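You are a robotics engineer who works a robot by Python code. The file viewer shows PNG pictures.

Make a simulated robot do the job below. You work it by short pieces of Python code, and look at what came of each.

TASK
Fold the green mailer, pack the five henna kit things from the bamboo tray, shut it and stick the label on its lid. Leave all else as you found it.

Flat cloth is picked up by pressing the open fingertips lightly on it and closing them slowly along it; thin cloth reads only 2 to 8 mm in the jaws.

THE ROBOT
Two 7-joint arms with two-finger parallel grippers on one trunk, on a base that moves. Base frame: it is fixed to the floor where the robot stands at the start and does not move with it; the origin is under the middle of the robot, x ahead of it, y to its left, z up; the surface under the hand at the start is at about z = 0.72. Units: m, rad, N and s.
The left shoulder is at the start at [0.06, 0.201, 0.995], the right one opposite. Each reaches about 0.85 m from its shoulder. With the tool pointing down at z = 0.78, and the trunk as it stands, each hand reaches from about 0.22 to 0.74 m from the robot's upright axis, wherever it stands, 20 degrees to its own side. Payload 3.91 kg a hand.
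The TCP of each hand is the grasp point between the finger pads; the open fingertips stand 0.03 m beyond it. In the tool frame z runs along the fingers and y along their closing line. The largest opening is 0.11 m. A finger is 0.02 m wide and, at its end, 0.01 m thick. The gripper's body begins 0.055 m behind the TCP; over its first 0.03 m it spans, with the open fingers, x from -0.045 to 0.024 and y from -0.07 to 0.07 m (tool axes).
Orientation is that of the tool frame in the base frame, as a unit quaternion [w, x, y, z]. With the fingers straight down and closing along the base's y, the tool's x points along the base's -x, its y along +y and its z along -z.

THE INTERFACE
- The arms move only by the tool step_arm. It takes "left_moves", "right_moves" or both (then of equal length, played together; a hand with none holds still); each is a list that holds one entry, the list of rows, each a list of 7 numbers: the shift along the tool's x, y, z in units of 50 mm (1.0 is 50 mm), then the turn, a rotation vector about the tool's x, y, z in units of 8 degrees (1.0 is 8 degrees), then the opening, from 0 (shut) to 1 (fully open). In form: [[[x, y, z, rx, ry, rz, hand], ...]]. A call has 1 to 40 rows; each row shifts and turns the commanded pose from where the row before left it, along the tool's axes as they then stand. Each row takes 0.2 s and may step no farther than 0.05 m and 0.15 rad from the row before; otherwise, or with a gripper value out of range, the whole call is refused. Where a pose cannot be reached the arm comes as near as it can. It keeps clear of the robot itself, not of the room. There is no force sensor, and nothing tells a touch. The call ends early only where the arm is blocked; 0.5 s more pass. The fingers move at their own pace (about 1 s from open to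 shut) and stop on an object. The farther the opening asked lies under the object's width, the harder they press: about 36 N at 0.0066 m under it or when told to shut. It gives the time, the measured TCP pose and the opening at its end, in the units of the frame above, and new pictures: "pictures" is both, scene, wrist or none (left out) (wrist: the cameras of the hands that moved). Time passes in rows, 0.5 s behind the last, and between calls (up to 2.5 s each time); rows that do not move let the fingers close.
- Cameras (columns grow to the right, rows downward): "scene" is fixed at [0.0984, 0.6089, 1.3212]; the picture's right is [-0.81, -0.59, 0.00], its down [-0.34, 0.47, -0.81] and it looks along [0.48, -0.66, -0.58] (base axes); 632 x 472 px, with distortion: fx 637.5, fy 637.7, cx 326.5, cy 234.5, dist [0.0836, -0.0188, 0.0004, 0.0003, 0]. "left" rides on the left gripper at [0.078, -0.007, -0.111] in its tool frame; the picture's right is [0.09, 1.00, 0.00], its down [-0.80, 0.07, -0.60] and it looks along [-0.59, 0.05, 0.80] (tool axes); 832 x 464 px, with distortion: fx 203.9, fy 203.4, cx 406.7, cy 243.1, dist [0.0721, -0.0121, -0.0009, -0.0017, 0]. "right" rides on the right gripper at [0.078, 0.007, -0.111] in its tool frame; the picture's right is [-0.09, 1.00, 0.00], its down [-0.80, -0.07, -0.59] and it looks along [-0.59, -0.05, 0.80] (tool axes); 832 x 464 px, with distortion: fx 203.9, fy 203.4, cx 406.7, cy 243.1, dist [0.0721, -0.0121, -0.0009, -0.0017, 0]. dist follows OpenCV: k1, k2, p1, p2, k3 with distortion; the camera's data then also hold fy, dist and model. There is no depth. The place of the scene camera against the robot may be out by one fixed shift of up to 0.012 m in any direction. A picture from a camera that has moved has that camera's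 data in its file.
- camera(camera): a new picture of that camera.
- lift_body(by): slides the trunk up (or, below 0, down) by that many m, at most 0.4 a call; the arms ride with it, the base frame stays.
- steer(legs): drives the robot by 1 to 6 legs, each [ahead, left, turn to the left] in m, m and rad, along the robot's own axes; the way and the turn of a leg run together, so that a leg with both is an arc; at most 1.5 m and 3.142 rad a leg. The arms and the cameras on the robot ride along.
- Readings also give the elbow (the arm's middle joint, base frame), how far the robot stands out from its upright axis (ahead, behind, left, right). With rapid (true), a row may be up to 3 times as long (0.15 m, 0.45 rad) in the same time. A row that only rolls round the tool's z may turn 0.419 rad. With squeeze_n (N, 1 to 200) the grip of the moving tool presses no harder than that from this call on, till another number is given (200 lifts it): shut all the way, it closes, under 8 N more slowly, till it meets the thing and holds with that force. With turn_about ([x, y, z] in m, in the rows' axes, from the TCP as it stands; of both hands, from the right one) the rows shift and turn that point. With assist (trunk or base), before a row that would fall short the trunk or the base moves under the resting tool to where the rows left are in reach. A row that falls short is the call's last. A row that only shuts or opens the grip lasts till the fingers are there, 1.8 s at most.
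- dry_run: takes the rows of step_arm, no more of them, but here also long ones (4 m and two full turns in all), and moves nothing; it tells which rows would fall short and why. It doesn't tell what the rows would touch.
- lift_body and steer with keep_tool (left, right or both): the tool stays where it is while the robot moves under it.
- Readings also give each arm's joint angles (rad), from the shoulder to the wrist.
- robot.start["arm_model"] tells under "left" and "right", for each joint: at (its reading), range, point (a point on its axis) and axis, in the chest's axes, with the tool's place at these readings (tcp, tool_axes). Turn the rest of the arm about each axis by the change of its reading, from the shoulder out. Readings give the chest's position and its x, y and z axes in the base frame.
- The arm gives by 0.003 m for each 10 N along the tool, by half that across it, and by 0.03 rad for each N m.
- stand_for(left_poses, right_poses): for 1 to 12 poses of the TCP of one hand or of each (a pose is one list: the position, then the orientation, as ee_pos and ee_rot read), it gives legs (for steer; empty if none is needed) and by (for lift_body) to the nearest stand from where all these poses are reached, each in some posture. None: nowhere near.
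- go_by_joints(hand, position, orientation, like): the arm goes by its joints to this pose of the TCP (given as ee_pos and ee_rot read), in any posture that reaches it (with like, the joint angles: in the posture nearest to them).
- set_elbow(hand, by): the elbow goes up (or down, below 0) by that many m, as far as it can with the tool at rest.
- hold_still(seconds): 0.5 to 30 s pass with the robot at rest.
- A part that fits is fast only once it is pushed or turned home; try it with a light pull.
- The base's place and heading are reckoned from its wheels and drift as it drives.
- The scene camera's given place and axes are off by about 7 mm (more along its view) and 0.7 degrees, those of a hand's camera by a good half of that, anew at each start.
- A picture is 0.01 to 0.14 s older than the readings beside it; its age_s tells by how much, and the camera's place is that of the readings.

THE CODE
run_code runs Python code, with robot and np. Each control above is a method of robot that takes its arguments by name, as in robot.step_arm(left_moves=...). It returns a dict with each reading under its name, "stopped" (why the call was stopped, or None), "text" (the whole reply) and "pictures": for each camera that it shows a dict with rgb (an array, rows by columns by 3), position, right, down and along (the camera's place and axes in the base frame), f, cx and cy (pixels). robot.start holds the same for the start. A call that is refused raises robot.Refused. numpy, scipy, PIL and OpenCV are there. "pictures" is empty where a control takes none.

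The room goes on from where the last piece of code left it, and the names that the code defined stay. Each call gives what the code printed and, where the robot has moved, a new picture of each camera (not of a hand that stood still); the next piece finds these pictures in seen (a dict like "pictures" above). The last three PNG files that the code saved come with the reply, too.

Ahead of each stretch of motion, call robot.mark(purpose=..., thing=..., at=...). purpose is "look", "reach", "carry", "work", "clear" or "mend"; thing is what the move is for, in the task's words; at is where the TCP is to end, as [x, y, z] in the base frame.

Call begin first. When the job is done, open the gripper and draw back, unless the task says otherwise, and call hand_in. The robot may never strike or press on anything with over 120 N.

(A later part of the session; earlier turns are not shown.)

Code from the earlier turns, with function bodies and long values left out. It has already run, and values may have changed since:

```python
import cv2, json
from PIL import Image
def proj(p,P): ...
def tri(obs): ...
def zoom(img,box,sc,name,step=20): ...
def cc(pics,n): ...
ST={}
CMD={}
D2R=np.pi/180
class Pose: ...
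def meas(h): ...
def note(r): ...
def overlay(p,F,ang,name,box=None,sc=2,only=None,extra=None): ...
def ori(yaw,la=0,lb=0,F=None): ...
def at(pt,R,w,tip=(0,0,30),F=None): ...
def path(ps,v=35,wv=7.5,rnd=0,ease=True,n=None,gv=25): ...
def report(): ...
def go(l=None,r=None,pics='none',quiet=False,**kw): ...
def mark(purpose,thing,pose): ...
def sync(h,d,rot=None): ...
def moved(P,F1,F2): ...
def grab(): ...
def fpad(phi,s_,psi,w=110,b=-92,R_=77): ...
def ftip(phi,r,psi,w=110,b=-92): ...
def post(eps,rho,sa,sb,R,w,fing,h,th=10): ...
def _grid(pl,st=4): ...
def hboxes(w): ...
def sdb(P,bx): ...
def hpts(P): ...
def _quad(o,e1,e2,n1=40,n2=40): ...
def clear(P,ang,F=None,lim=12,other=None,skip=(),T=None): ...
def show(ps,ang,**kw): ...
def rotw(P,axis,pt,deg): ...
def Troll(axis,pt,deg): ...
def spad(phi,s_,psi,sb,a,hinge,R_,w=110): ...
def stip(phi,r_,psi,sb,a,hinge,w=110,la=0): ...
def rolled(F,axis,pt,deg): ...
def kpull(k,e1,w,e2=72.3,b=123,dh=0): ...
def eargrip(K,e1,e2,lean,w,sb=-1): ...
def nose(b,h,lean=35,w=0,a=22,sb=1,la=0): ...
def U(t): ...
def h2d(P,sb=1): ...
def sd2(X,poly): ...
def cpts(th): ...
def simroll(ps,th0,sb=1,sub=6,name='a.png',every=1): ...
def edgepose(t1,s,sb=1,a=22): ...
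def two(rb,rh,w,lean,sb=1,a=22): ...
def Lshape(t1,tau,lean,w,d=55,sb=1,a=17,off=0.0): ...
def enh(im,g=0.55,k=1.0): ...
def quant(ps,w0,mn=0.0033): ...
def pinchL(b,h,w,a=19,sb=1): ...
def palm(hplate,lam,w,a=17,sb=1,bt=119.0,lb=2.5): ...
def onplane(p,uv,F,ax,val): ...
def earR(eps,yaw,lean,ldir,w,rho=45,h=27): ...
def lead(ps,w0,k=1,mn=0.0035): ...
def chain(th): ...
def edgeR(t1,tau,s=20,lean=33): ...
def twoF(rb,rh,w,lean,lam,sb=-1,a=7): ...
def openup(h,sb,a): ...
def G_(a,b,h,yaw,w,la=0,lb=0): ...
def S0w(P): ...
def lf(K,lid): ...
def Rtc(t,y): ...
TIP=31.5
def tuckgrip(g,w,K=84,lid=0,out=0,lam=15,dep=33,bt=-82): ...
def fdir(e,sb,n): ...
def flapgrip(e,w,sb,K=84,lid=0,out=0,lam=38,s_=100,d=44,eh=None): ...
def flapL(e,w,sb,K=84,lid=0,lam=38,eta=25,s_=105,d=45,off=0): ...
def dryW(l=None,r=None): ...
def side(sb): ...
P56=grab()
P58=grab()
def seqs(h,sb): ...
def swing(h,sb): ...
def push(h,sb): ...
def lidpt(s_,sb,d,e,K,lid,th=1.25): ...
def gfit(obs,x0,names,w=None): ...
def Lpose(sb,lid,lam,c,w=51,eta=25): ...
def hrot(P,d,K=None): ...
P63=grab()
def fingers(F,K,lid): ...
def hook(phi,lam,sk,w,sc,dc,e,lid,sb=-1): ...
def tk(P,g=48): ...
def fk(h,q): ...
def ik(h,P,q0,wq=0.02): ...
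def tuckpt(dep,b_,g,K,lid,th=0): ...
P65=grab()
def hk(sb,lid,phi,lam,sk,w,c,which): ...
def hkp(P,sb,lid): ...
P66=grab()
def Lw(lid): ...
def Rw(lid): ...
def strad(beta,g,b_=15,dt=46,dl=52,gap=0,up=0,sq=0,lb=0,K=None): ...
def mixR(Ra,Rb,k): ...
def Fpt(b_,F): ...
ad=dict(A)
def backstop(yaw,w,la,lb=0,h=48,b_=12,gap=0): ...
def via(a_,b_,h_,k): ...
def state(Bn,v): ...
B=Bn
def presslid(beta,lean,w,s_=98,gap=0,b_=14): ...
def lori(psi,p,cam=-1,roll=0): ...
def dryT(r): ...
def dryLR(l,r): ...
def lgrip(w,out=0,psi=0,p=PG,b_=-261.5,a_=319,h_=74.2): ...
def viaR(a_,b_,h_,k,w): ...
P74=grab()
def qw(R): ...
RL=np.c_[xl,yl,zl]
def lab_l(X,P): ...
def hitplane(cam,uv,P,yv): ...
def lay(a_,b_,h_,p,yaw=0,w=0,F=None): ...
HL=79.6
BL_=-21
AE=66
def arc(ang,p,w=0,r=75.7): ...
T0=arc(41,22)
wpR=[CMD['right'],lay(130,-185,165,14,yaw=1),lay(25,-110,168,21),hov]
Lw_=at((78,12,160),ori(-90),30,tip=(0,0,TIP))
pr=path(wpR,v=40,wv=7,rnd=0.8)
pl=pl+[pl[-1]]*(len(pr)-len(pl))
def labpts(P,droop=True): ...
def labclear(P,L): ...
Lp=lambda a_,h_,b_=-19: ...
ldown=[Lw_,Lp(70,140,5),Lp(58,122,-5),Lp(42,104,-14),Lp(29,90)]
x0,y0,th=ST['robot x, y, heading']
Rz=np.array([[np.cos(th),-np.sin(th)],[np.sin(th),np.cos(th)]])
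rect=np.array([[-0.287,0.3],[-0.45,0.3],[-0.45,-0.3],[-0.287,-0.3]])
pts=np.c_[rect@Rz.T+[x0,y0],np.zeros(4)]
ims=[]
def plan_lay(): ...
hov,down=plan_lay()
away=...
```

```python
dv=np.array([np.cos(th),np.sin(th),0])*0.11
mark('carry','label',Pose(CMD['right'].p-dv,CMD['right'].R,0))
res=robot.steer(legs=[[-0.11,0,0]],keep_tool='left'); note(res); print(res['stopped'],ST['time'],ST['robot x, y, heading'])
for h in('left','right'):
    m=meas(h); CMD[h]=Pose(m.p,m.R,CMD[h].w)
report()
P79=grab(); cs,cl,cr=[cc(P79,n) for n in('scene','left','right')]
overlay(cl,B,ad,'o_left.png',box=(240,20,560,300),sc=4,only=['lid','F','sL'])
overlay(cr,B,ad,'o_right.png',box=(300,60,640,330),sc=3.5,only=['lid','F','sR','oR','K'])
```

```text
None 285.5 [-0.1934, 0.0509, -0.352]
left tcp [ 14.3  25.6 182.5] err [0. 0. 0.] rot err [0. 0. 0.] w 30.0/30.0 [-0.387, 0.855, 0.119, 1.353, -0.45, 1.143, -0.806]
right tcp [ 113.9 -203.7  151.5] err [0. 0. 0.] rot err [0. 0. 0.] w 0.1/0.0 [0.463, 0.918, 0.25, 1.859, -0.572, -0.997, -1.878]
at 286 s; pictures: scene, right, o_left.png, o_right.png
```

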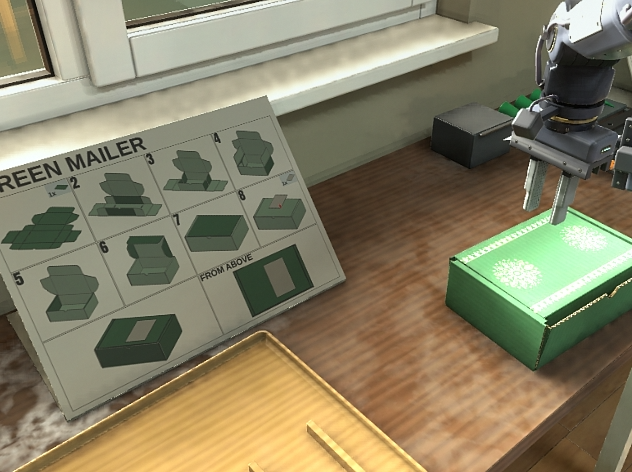

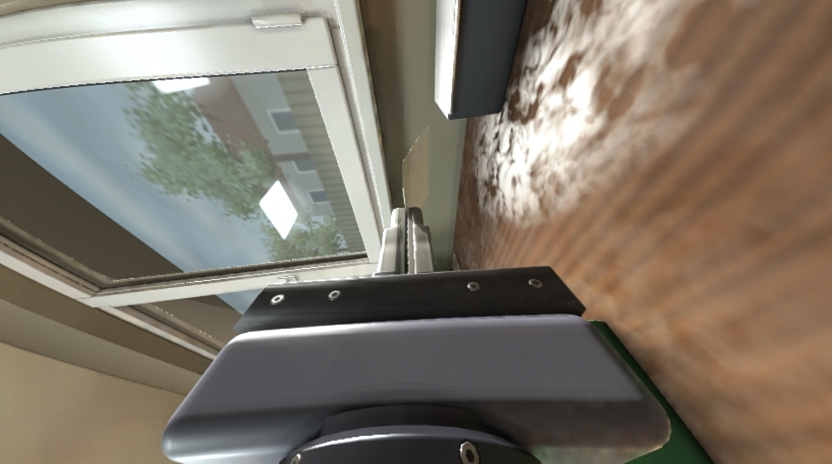

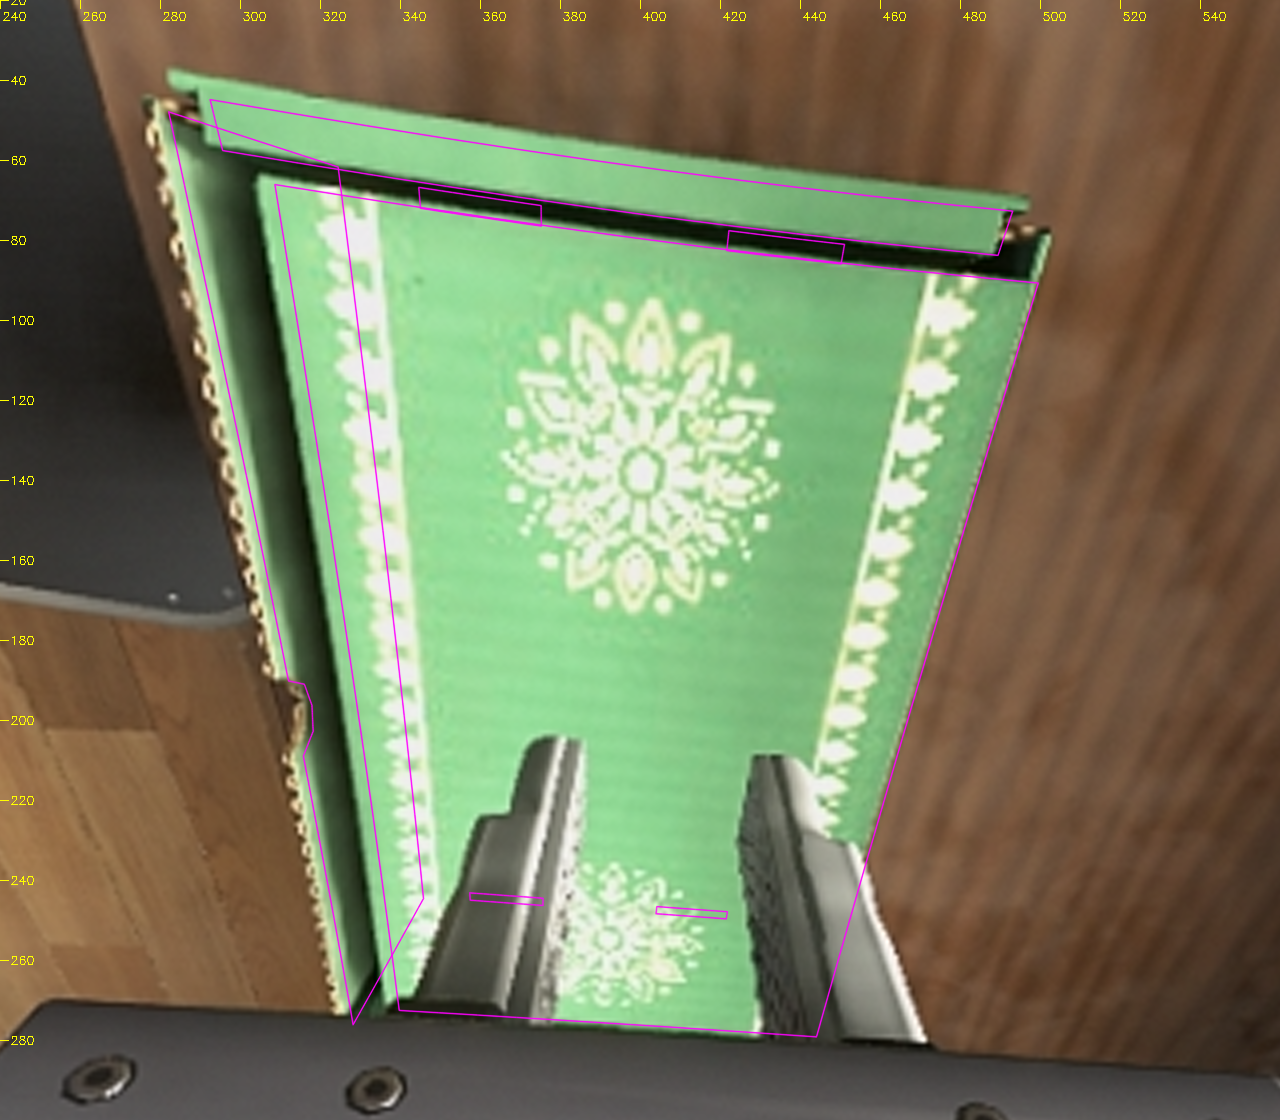

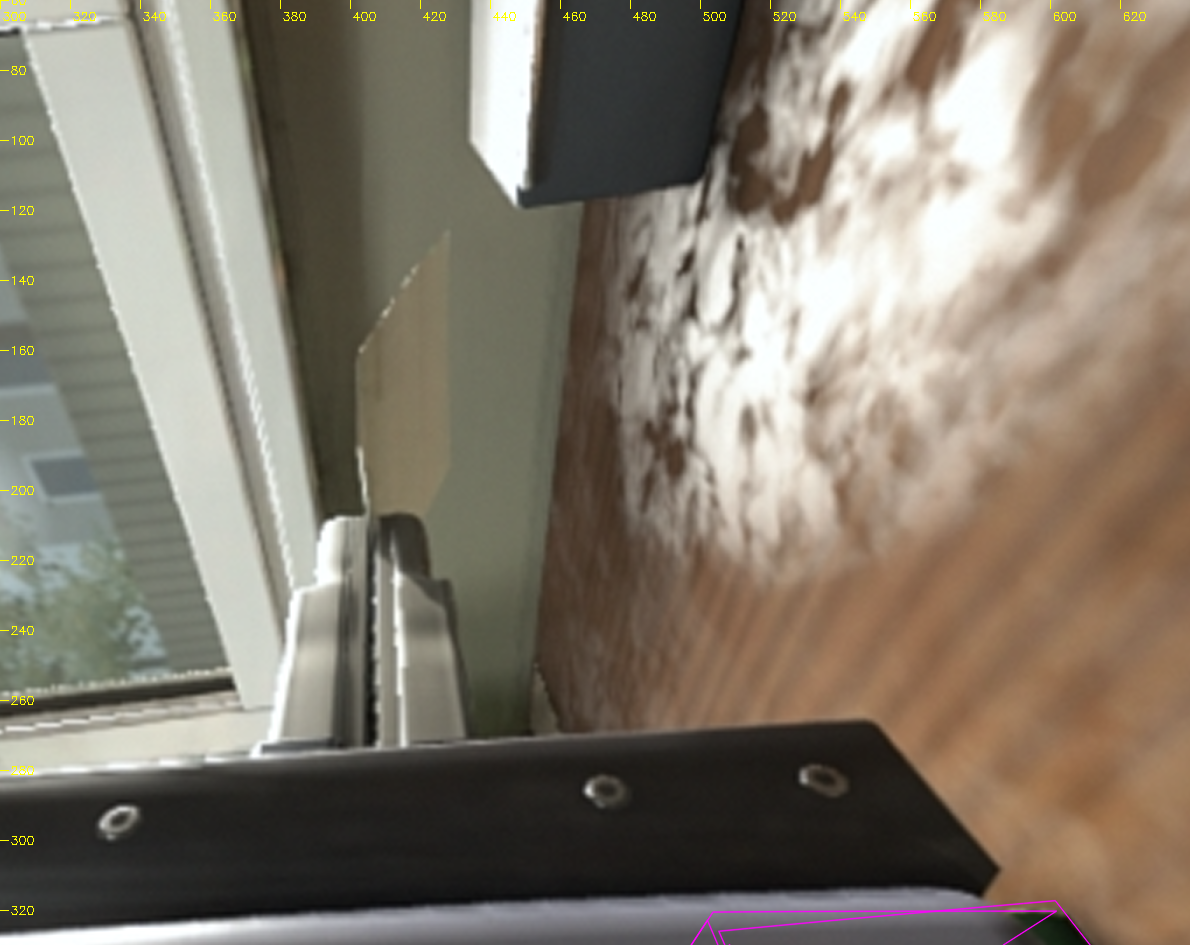

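```python
AE=64.5; hov,down=plan_lay(); hov=down[0].sh((0,0,12))
pr=path([CMD['right'],lay(50,-150,162,8),lay(-8,-68,156,12),hov],v=36,wv=7,rnd=0.8)
Lw_=at((74,5,160),ori(-90),30,tip=(0,0,TIP))
pl=path([CMD['left'],Lw_],v=20,n=5); pl=pl+[pl[-1]]*(len(pr)-len(pl))
for l_,r_ in zip(pl,pr): print(np.round(B.l(r_.pt([0,0,TIP/1000]))*1000),clear(r_,ad,lim=30,other=l_),'label-L, lowest',labclear(r_,l_))
t_=dryLR(pl,pr); print(t_)
if t_.startswith('every'):
    mark('carry','label',hov)
    go(l=pl,r=pr)
    P80=grab(); cs,cl,cr=[cc(P80,n) for n in('scene','left','right')]
    tgt=[[(-49.5,-57,HL),(64.5,-57,HL),(64.5,19,HL),(-49.5,19,HL)]]
    overlay(cs,B,ad,'o_scene.png',box=(440,150,632,380),sc=5,only=['lid'],extra=tgt)
    overlay(cl,B,ad,'o_left.png',box=(200,40,520,300),sc=4,only=['lid'],extra=tgt)
    overlay(cr,B,ad,'o_right.png',box=(340,60,560,290),sc=5,only=['lid'],extra=tgt)
```

```text
[ 133. -191.  151.]  label-L, lowest (158, 116)
[ 106. -178.  154.]  label-L, lowest (140, 118)
[  77. -162.  158.] eFR/body 29.9; oR/body 24.3; sR/body 24.2; iR/body 28.8 label-L, lowest (122, 120)
[  49. -142.  160.] eFR/body 27.7; oR/body 24.5; sR/body 24.2; iR/body 24.6; lid/body 25.9; dR/body 26.1; tuck/body 29.0 label-L, lowest (99, 120)
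[  27. -117.  159.] F/body 28.5; eFR/body 29.0; oR/body 25.4; sR/body 25.1; iR/body 25.6; lid/body 27.3; dR/body 29.8; tuck/body 27.8 label-L, lowest (71, 117)
[  8. -89. 157.] F/body 25.5; eFR/body 27.9; oR/body 25.1; sR/body 26.2; iR/body 27.3 label-L, lowest (47, 112)
[ -9. -59. 151.] F/body 26.9 label-L, lowest (34, 105)
[-19. -33. 142.]  label-L, lowest (44, 96)
[-23. -21. 138.]  label-L, lowest (51, 92)
every row is in reach
t 287.7 rows 9
left tcp [ 74.5   5.  191.7] err [0.5 0.  0.2] rot err [ 0.34 -0.11 -0.16] w 30.0/30.0 [-0.386, 1.025, 0.126, 0.997, -0.442, 1.314, -0.906]
right tcp [-56.1 -26.6 144.7] err [-2.3 -0.1  0.2] rot err [-0.1  -0.04 -0.03] w 0.1/0.0 [0.077, 1.075, 0.401, 2.403, 0.068, -1.611, -2.231]
at 288 s; pictures: scene, right, left, o_scene.png, o_left.png, o_right.png
```

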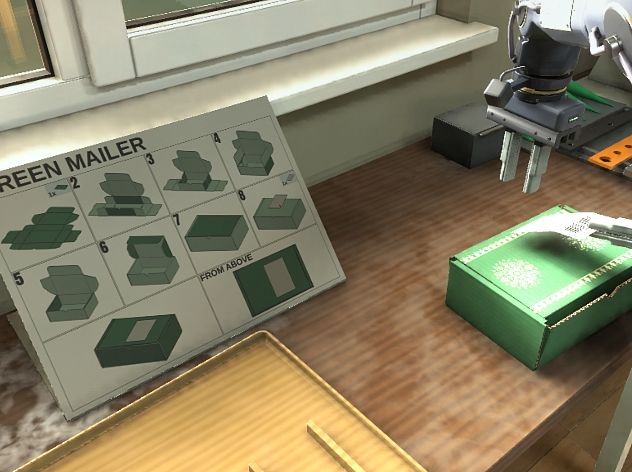

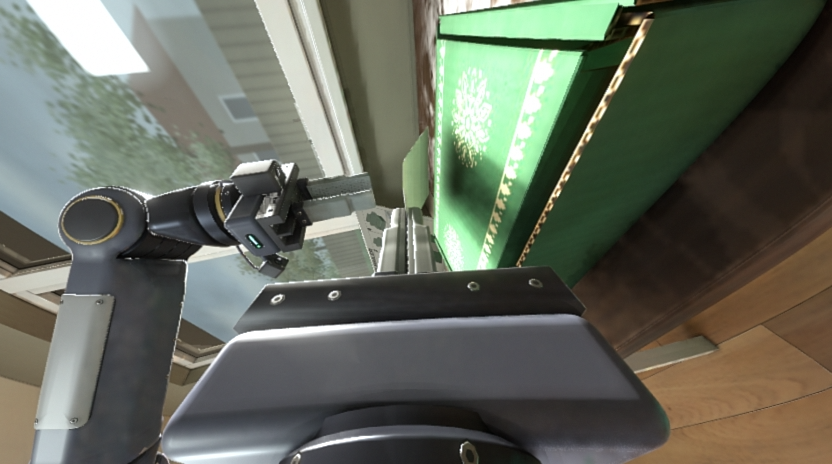

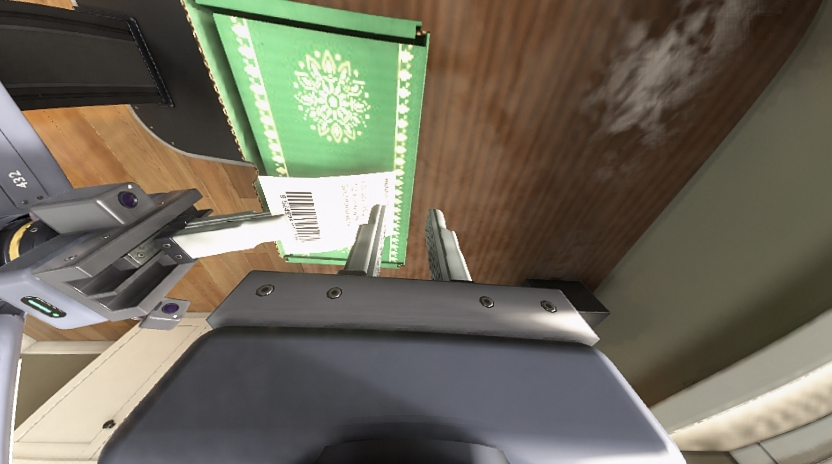

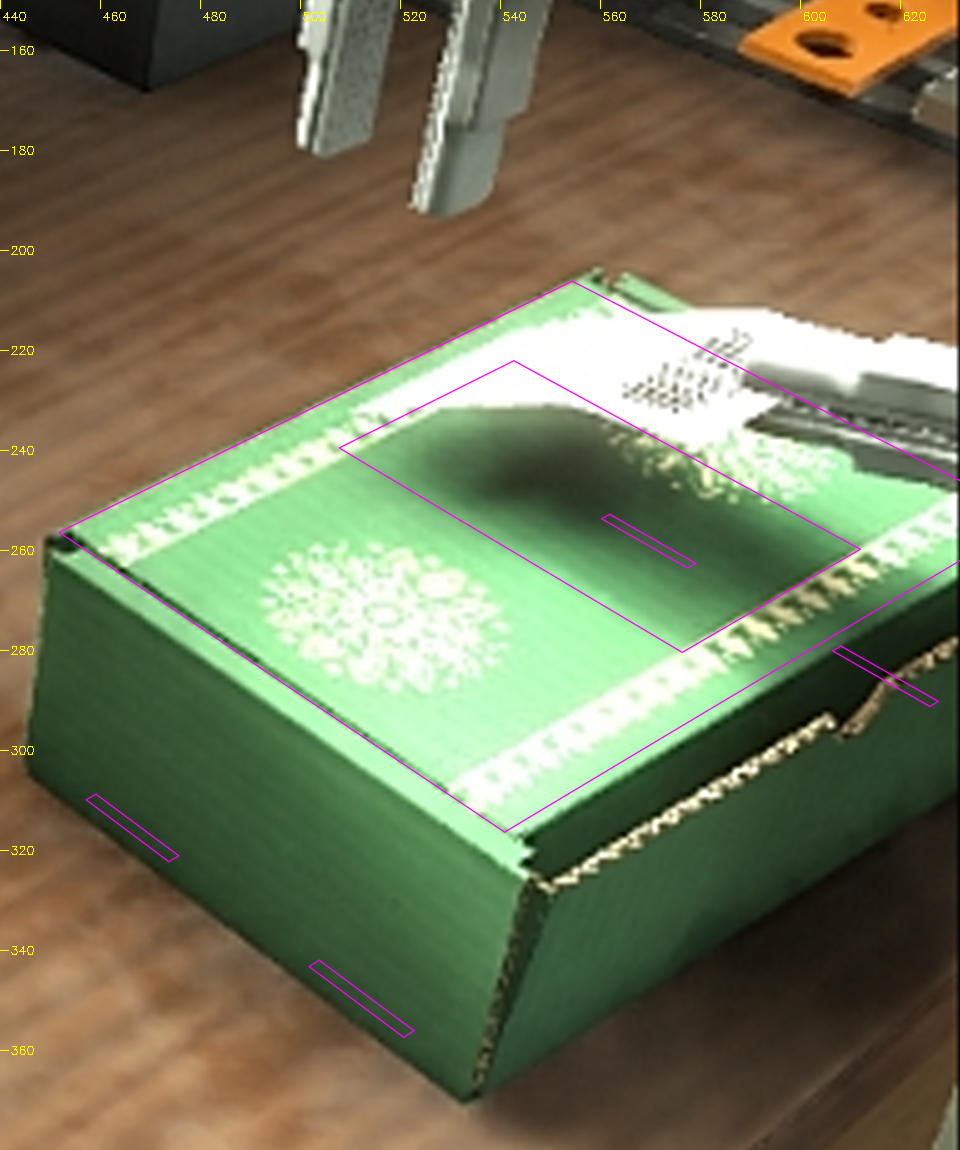

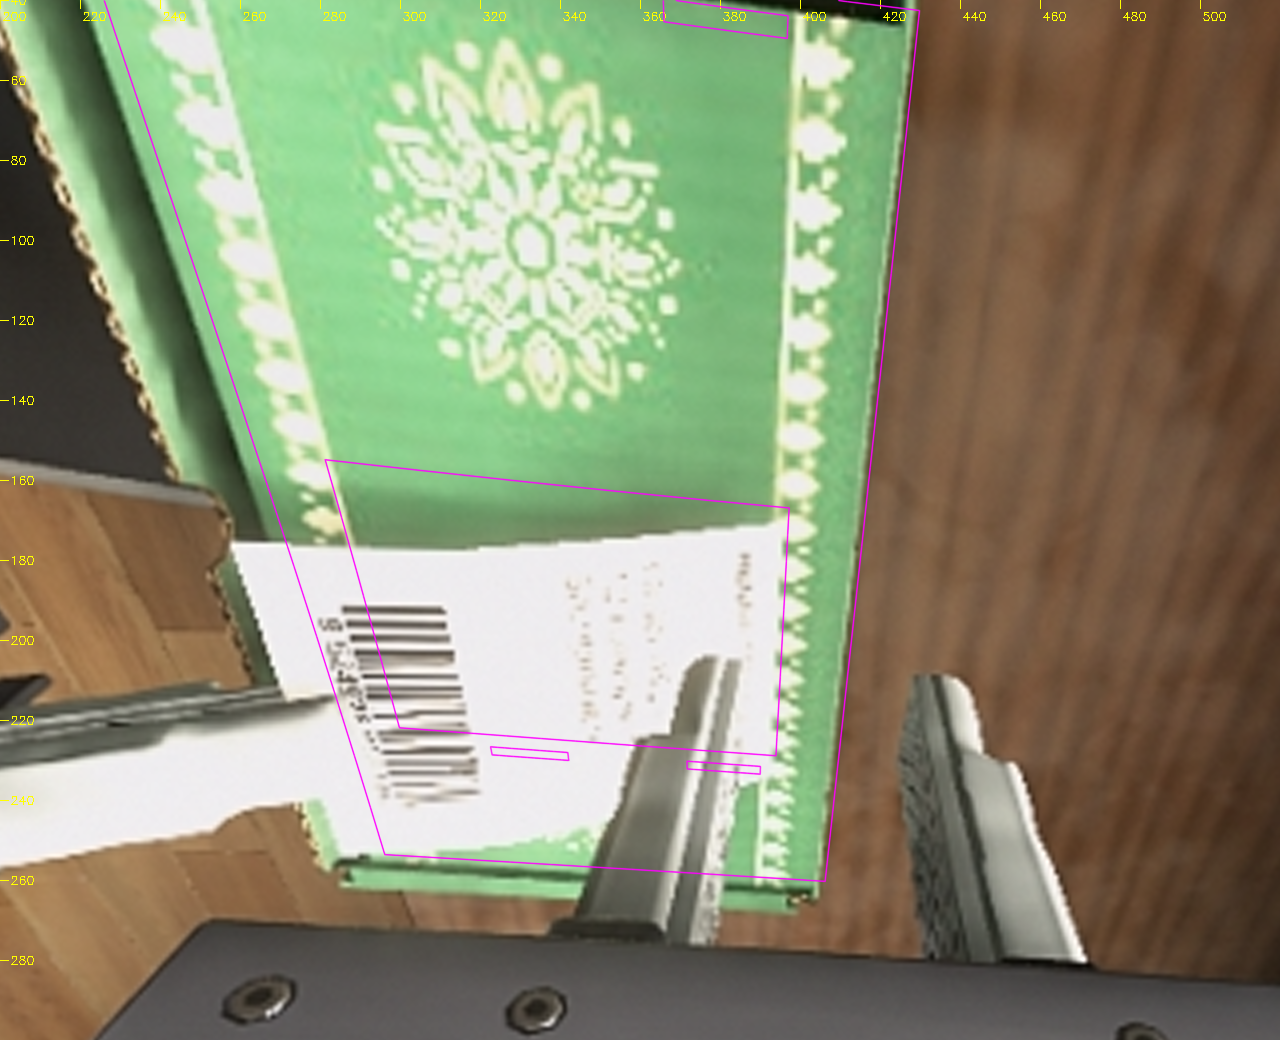

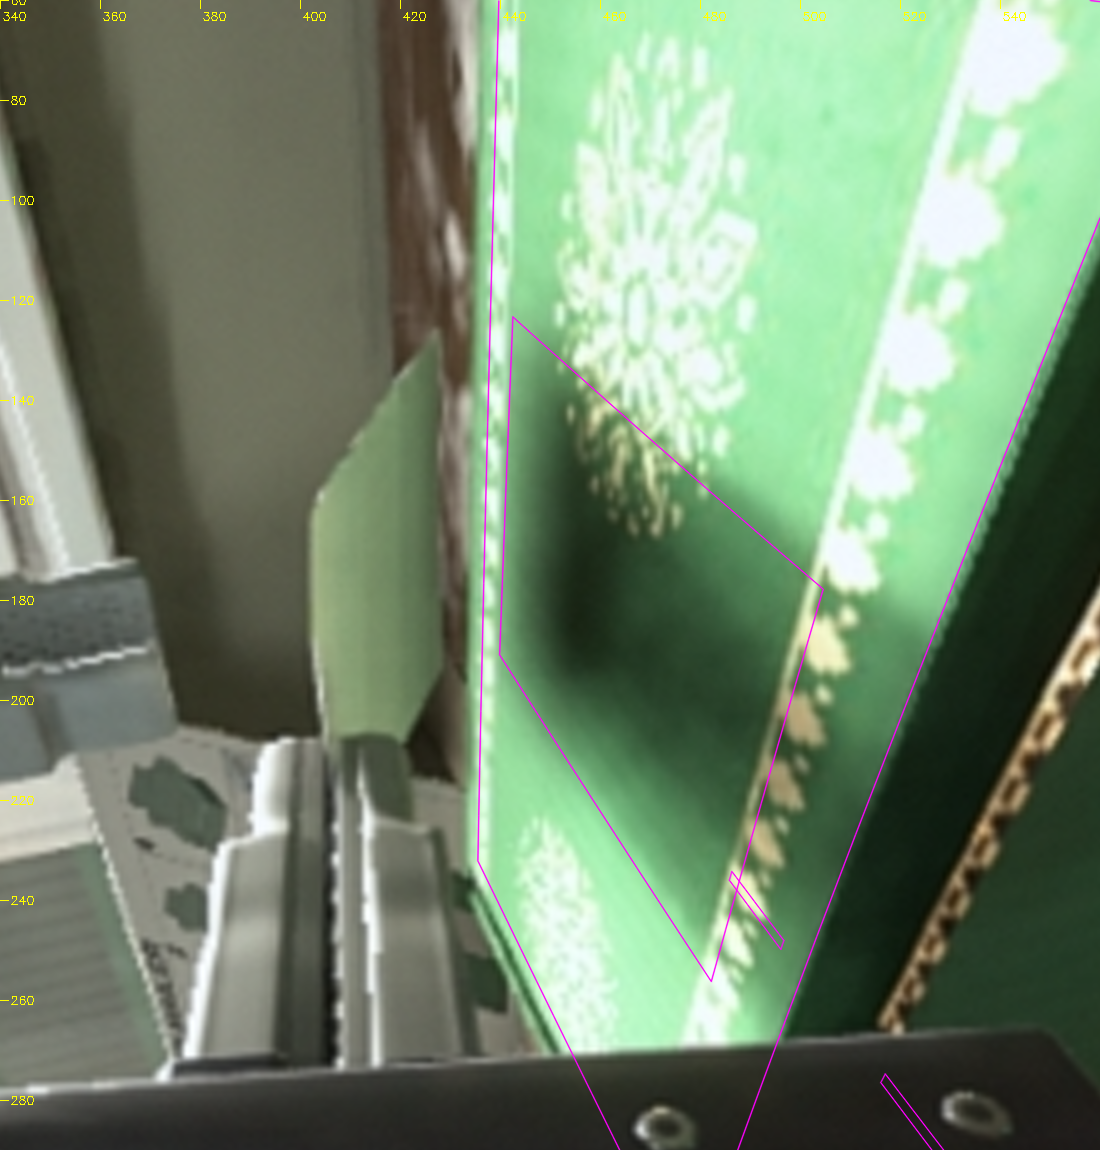

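```python
m=meas('right')
for nm,ob in dict(farL=[(cl,(395,170.5)),(cr,(428+3.3,193))],farR=[(cl,(391,236)),(cr,(427.5+3.3,126))],nearR=[(cl,(284,255)),(cr,(402+3.3,188))]).items():
    X,e=tri(ob); print(nm,np.round(B.l(X)*1000,1),np.round(np.array(e)*1000,1),'in hand',np.round(lab_l(X,m),1))
print('nearL',np.round(onplane(cl,(257.5,175.5),B,2,140.5),1))
print('lid corners',np.round(onplane(cl,(214.5,13),B,2,79),1),np.round(onplane(cl,(427.5,45),B,2,79),1),np.round(onplane(cl,(404,260.5),B,2,79),1))
print(np.round(B.l(m.pt([0,0,TIP/1000]))*1000,1))
```

```text
farL [62.9 18.6 91.4] [0.1 0.1] in hand [ 96.4  39.8 -27.4]
farR [ 61.5 -58.2  93.1] [0.8 0.8] in hand [ 94.7 -37.  -26.1]
nearR [-39.6 -58.2 140.7] [0. 0.] in hand [-14.  -37.1  -0.5]
nearL [-37.9  19.4 140.5]
lid corners [-67.1 108.2  79. ] [ 82.9 108.4  79. ] [  81.4 -109.4   79. ]
[-25.7 -21.1 138.2]
at 288 s; pictures: none, as the robot has not moved
```

```python
sync('right',(-2.0,0,0.2))
pr=path([CMD['right']]+down,v=9,wv=4,rnd=0.4)
pl=path([CMD['left'],Lp(66,138,0),Lp(50,116,-10),Lp(33,100,-17),Lp(27,91)],v=14,n=len(pr),rnd=0.5)
pr=path([CMD['right']]+down,v=9,wv=4,rnd=0.4,n=len(pl))
for l_,r_ in zip(pl,pr): print(np.round(B.l(r_.pt([0,0,TIP/1000]))*1000,1),np.round(B.l(l_.pt([0,0,TIP/1000]))*1000),clear(r_,ad,lim=15,other=l_,skip=('tuck','dL','dR')))
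t_=dryLR(pl,pr); print(t_)
if t_.startswith('every'):
    mark('carry','label',pr[-1])
    go(l=pl,r=pr)
    P81=grab(); cs,cl,cr=[cc(P81,n) for n in('scene','left','right')]
    Image.fromarray(zoom(P81['scene']['rgb'],(470,180,632,320),7,None,10)).save('z0.png')
    overlay(cl,B,ad,'o_left.png',box=(240,100,560,300),sc=4,only=['lid'],extra=tgt)
    Image.fromarray(zoom(P81['right']['rgb'],(330,90,500,290),6,None,10)).save('z1.png')
```

```text
[-25.  -21.  135.5] [ 72.   4. 155.] 
[-24.2 -21.  129.6] [ 68.   1. 144.] 
[-25.8 -21.  122.4] [ 62.  -2. 133.] 
[-29.2 -21.  115.1] [ 55.  -7. 123.] 
[-31.7 -21.  108.2] [ 47. -11. 113.] 
[-33.  -21.  101.7] [ 37. -15. 104.] lid/tip+ 14.0
[-33.5 -21.   96.7] [ 30. -18.  95.] lid/tip+ 9.3
[-33.6 -21.   94.5] [ 27. -19.  91.] lid/tip+ 7.2
every row is in reach
t 289.8 rows 8
left tcp [ 27.1 -18.5 121.8] err [ 0.1  0.5 -0.7] rot err [ 0.34 -0.11 -0.16] w 30.0/30.0 [-0.421, 1.044, 0.105, 1.241, -0.466, 1.079, -0.768]
right tcp [-60.7 -27.5 109.8] err [ 0.7 -1.   1.6] rot err [ 0.22 -0.05  0.18] w 0.1/0.0 [0.112, 1.033, 0.443, 2.382, 0.225, -1.349, -2.236]
at 290 s; pictures: scene, right, left, z0.png, o_left.png, z1.png
```

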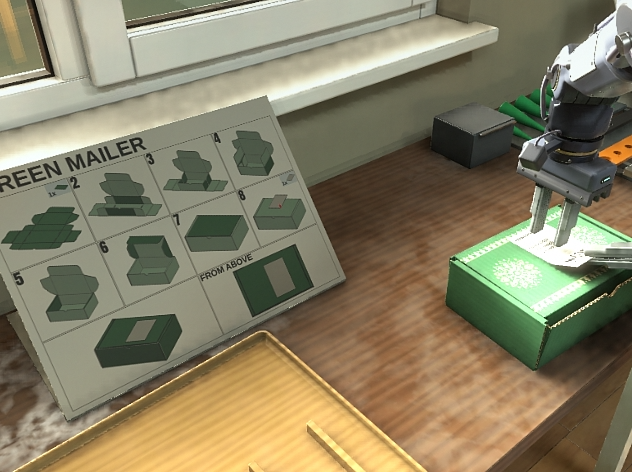

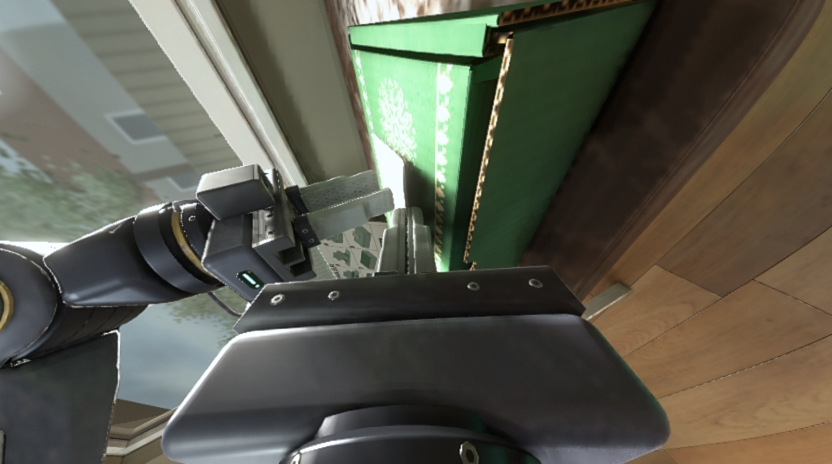

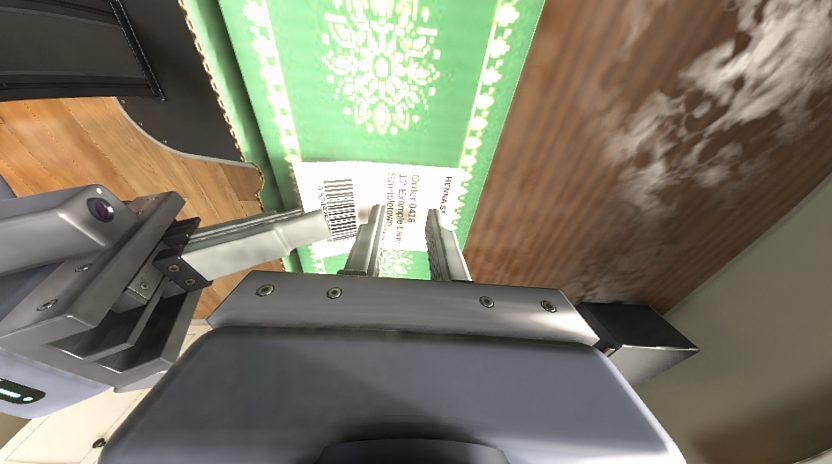

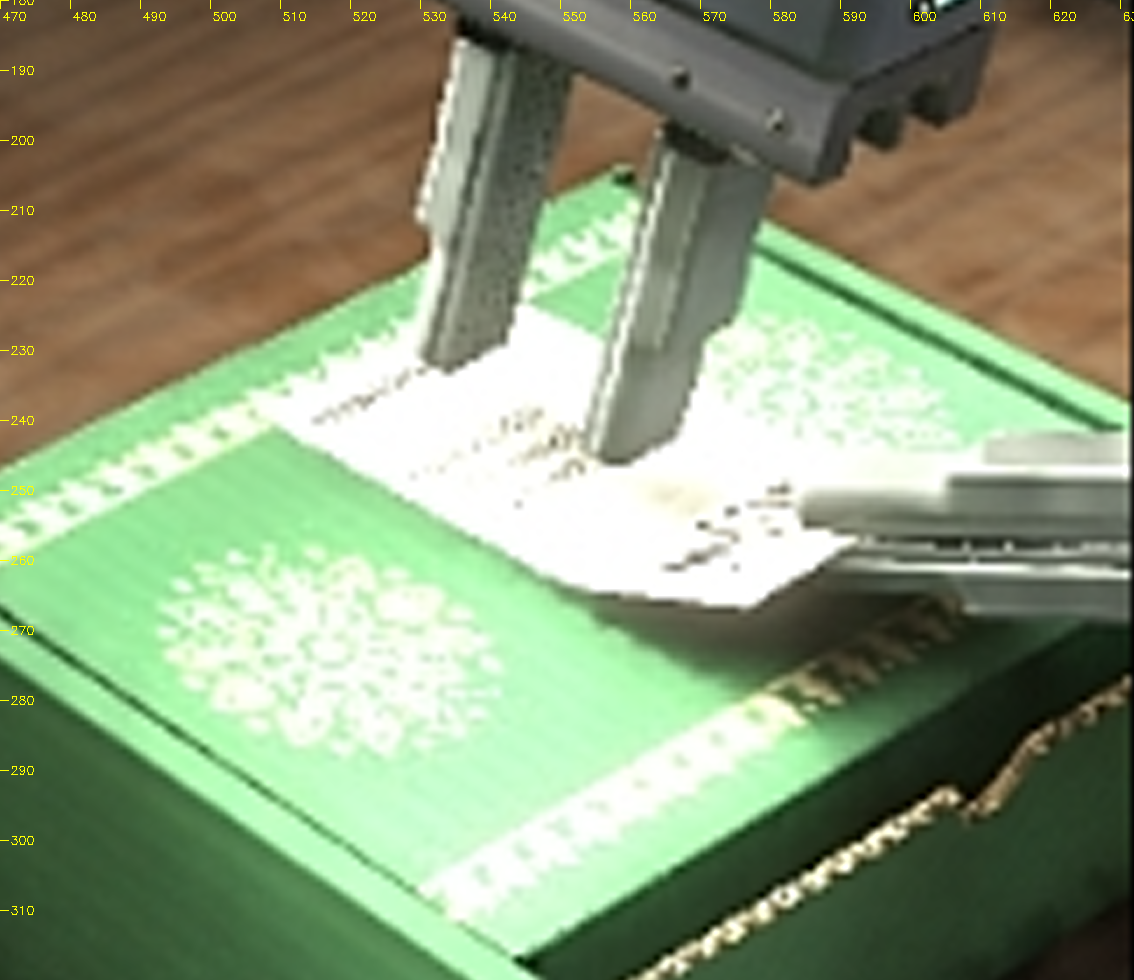

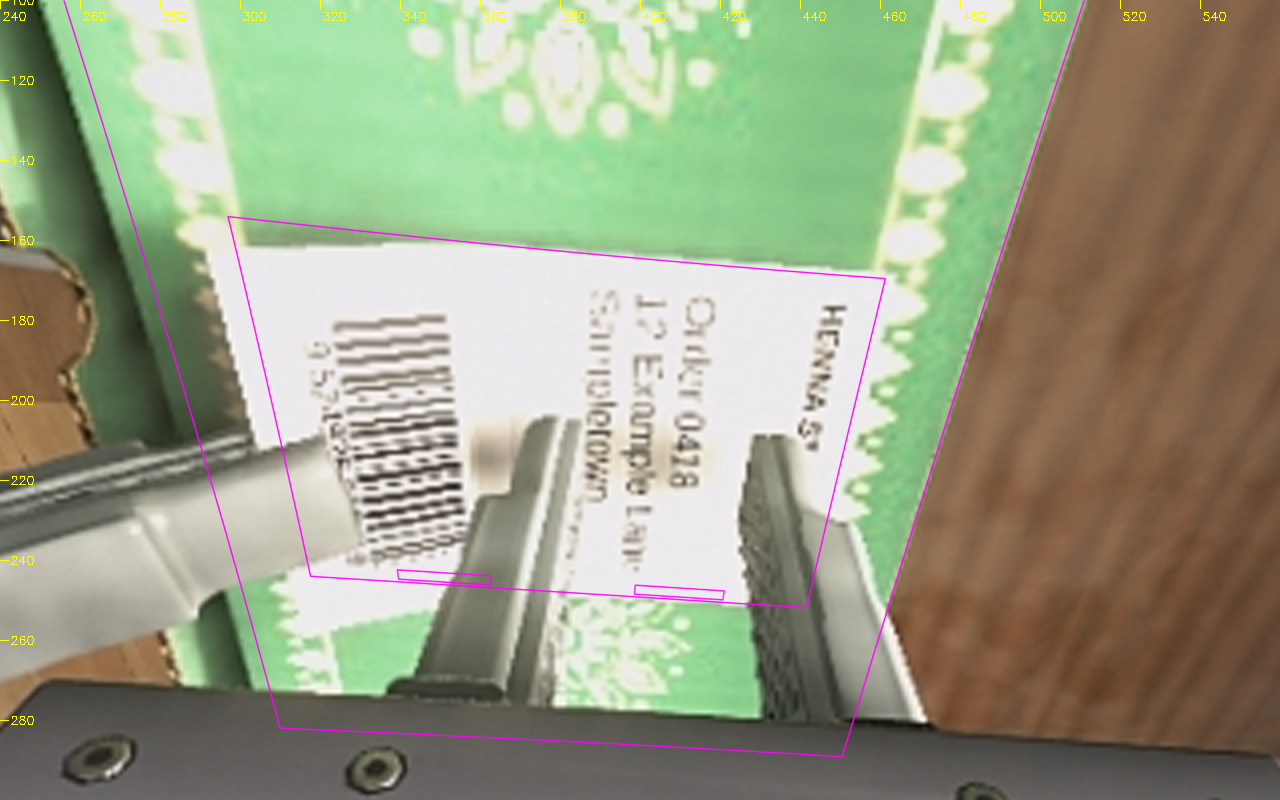

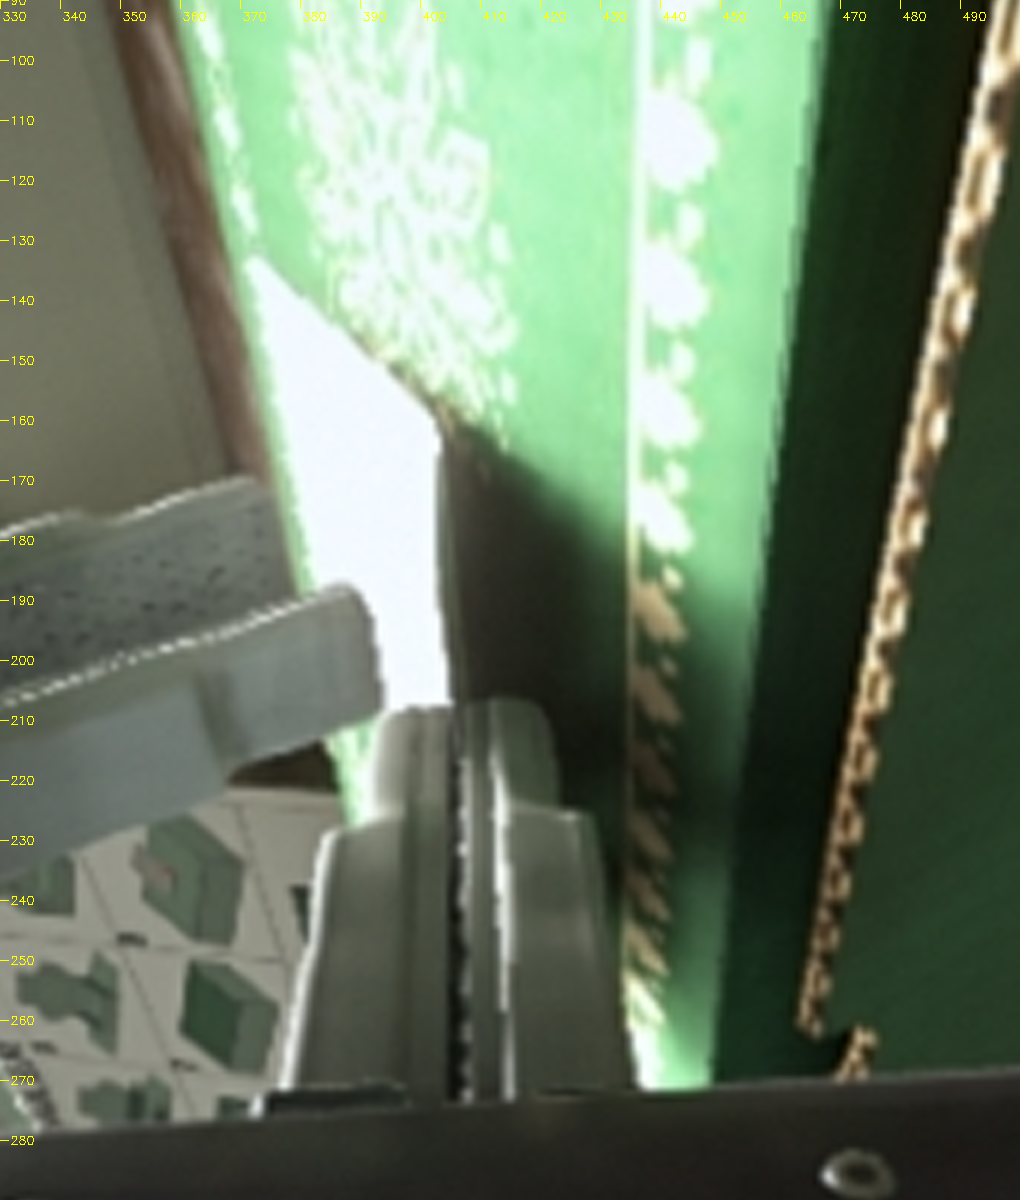

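```python
R0=CMD['right']
pl=[Lp(27,h_) for h_ in(87.5,83,79.5,77,75.6,75.6)]
pr=[R0.sh((-0.1*k,0,-k)) for k in(1.8,3.4,4,4,4,4)]
print(dryLR(pl,pr))
mark('work','label',pl[-1])
go(l=pl,r=pr)
print('L tip',np.round(B.l(meas('left').pt([0,0,TIP/1000]))*1000,1),'R',np.round(B.l(meas('right').pt([0,0,TIP/1000]))*1000,1),clear(meas('right'),ad,lim=15))
P82=grab()
Image.fromarray(zoom(P82['scene']['rgb'],(470,180,632,330),7,None,10)).save('z0.png')
Image.fromarray(zoom(P82['right']['rgb'],(330,90,500,290),6,None,10)).save('z1.png')
```

```text
every row is in reach
t 291.3 rows 6
left tcp [ 27.8 -18.8 110.4] err [0.8 0.2 3.3] rot err [ 0.46 -0.34 -0.09] w 29.6/30.0 [-0.419, 1.066, 0.099, 1.243, -0.473, 1.052, -0.763]
right tcp [-59.8 -27.5 105. ] err [ 2.1 -1.   0.8] rot err [ 0.09 -0.19 -0.02] w 0.1/0.0 [0.108, 1.051, 0.435, 2.377, 0.22, -1.361, -2.232]
L tip [ 28.  -18.5  78.9] R [-31.8 -22.   91.5] lid/tip+ 4.1; tuck/fin+ 12.0
at 291 s; pictures: scene, right, left, z0.png, z1.png
```

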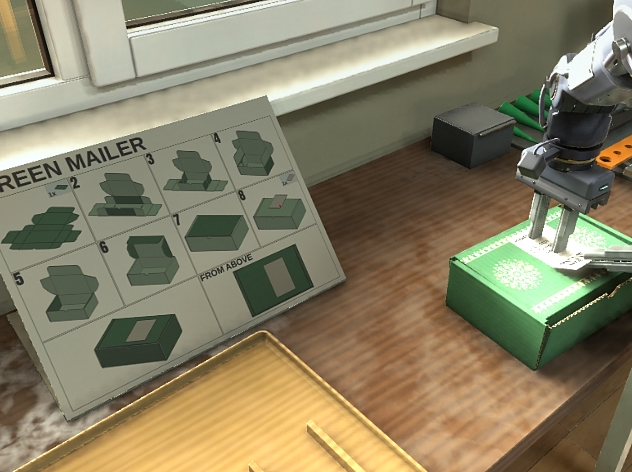

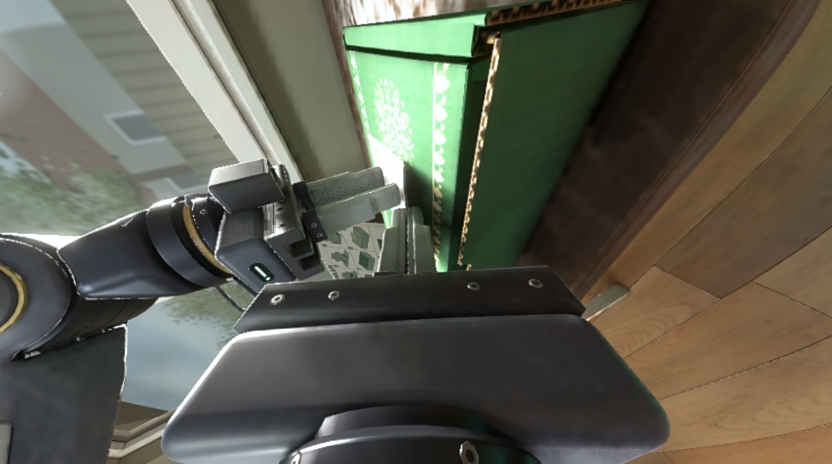

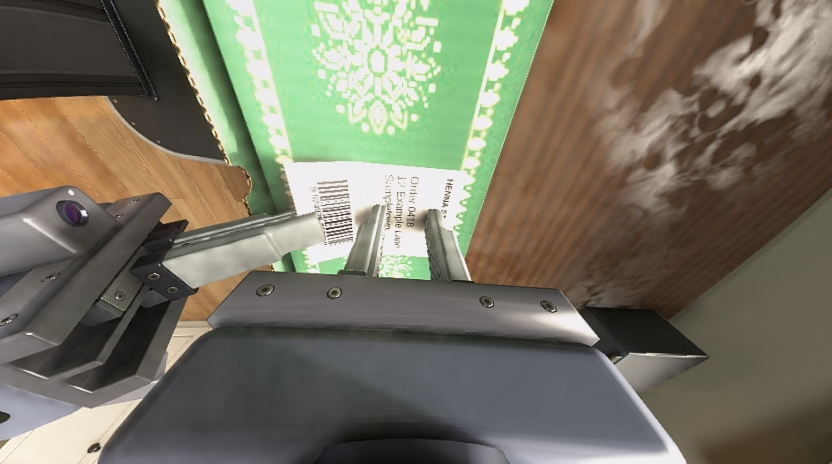

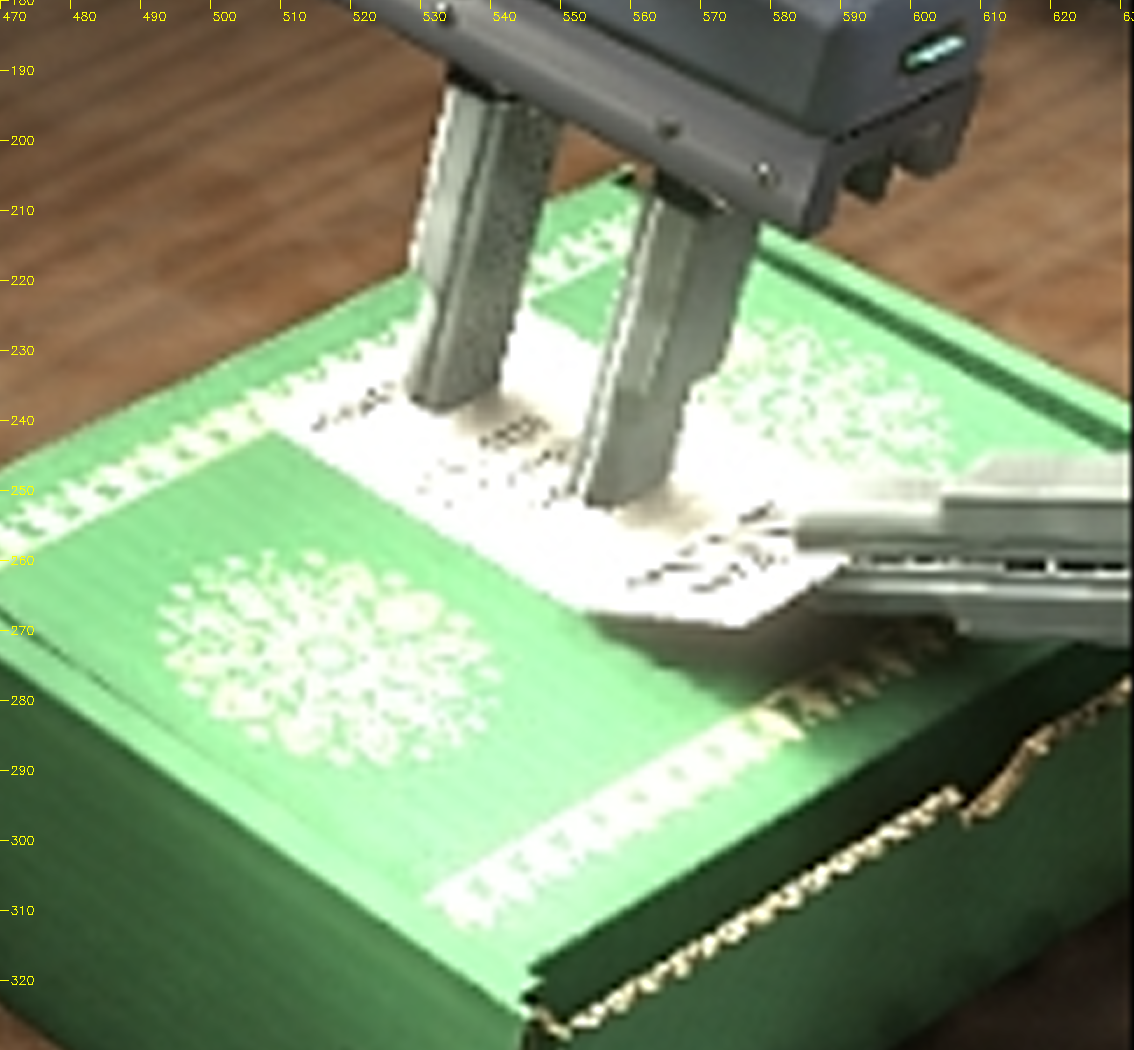

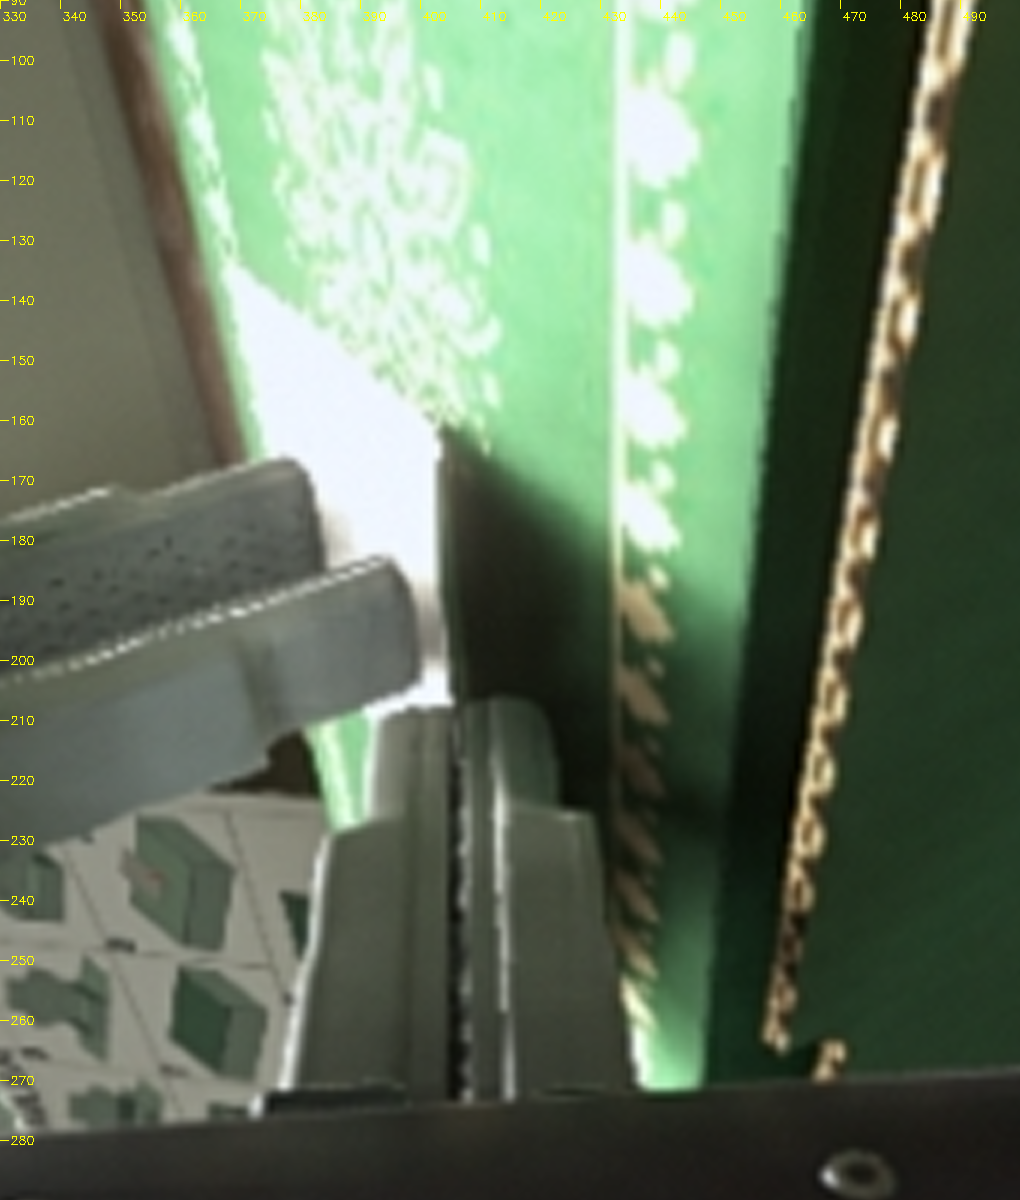

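```python
R0=CMD['right']; ax=-R0.R[:,2]
def back(d,w,up=0): return Pose(R0.p+ax*d/1000+np.array([0,0,up/1000]),R0.R,w/1000)
Rend=lay(-25,-215,175,42,w=60)
tail=path([back(24,10,2),lay(-62,-50,118,30,w=20),lay(-48,-135,152,37,w=42),Rend],v=34,rnd=0.7,gv=16)
pr=[back(0,6),back(0,6),back(5,6,0.3),back(14,6,1),back(24,10,2)]+quant(tail,0.010)
for r_ in pr: print(np.round(B.l(r_.pt([0,0,TIP/1000]))*1000),round(r_.w*1000),clear(r_,ad,lim=20,other=meas('left'),skip=('tuck','dL','dR')))
t_=dryT(pr); print(t_)
if t_.startswith('every'):
    mark('clear','label',Rend)
    go(r=pr)
    P83=grab(); cs,cl,cr=[cc(P83,n) for n in('scene','left','right')]
    Image.fromarray(zoom(P83['scene']['rgb'],(470,180,632,330),7,None,10)).save('z0.png')
    overlay(cl,B,ad,'o_left.png',box=(240,100,560,300),sc=4,only=['lid'],extra=tgt)
```

```text
[-34. -21.  91.] 6 F/fin+ 15.0; lid/tip+ 0.4
[-34. -21.  91.] 6 F/fin+ 15.0; lid/tip+ 0.4
[-38. -22.  93.] 6 F/fin+ 15.2; lid/tip+ 3.0
[-46. -23.  98.] 6 F/fin+ 15.9; lid/tip+ 7.4
[-55. -25. 103.] 10 F/fin+ 17.9; lid/tip+ 11.1
[-57. -36. 109.] 14 lid/tip+ 15.3
[-59. -61. 122.] 23 
[-55. -90. 134.] 30 other/tip- 18.0
[ -50. -119.  145.] 38 
[ -44. -148.  155.] 45 
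[ -36. -178.  164.] 52 
[ -28. -203.  172.] 60 
[ -25. -215.  175.] 60 
every row is in reach
t 294.8 rows 13
left tcp [ 27.9 -18.8 110.3] err [0.9 0.2 3.2] rot err [ 0.46 -0.34 -0.09] w 29.5/30.0 [-0.417, 1.068, 0.099, 1.239, -0.473, 1.051, -0.764]
right tcp [ -46.5 -220.7  195. ] err [ 1.5 -0.2 -0.8] rot err [ 0.01 -0.02  0.12] w 60.2/60.0 [0.773, 0.276, 0.599, 2.257, -0.056, -0.14, -2.056]
at 295 s; pictures: scene, right, z0.png, o_left.png
```

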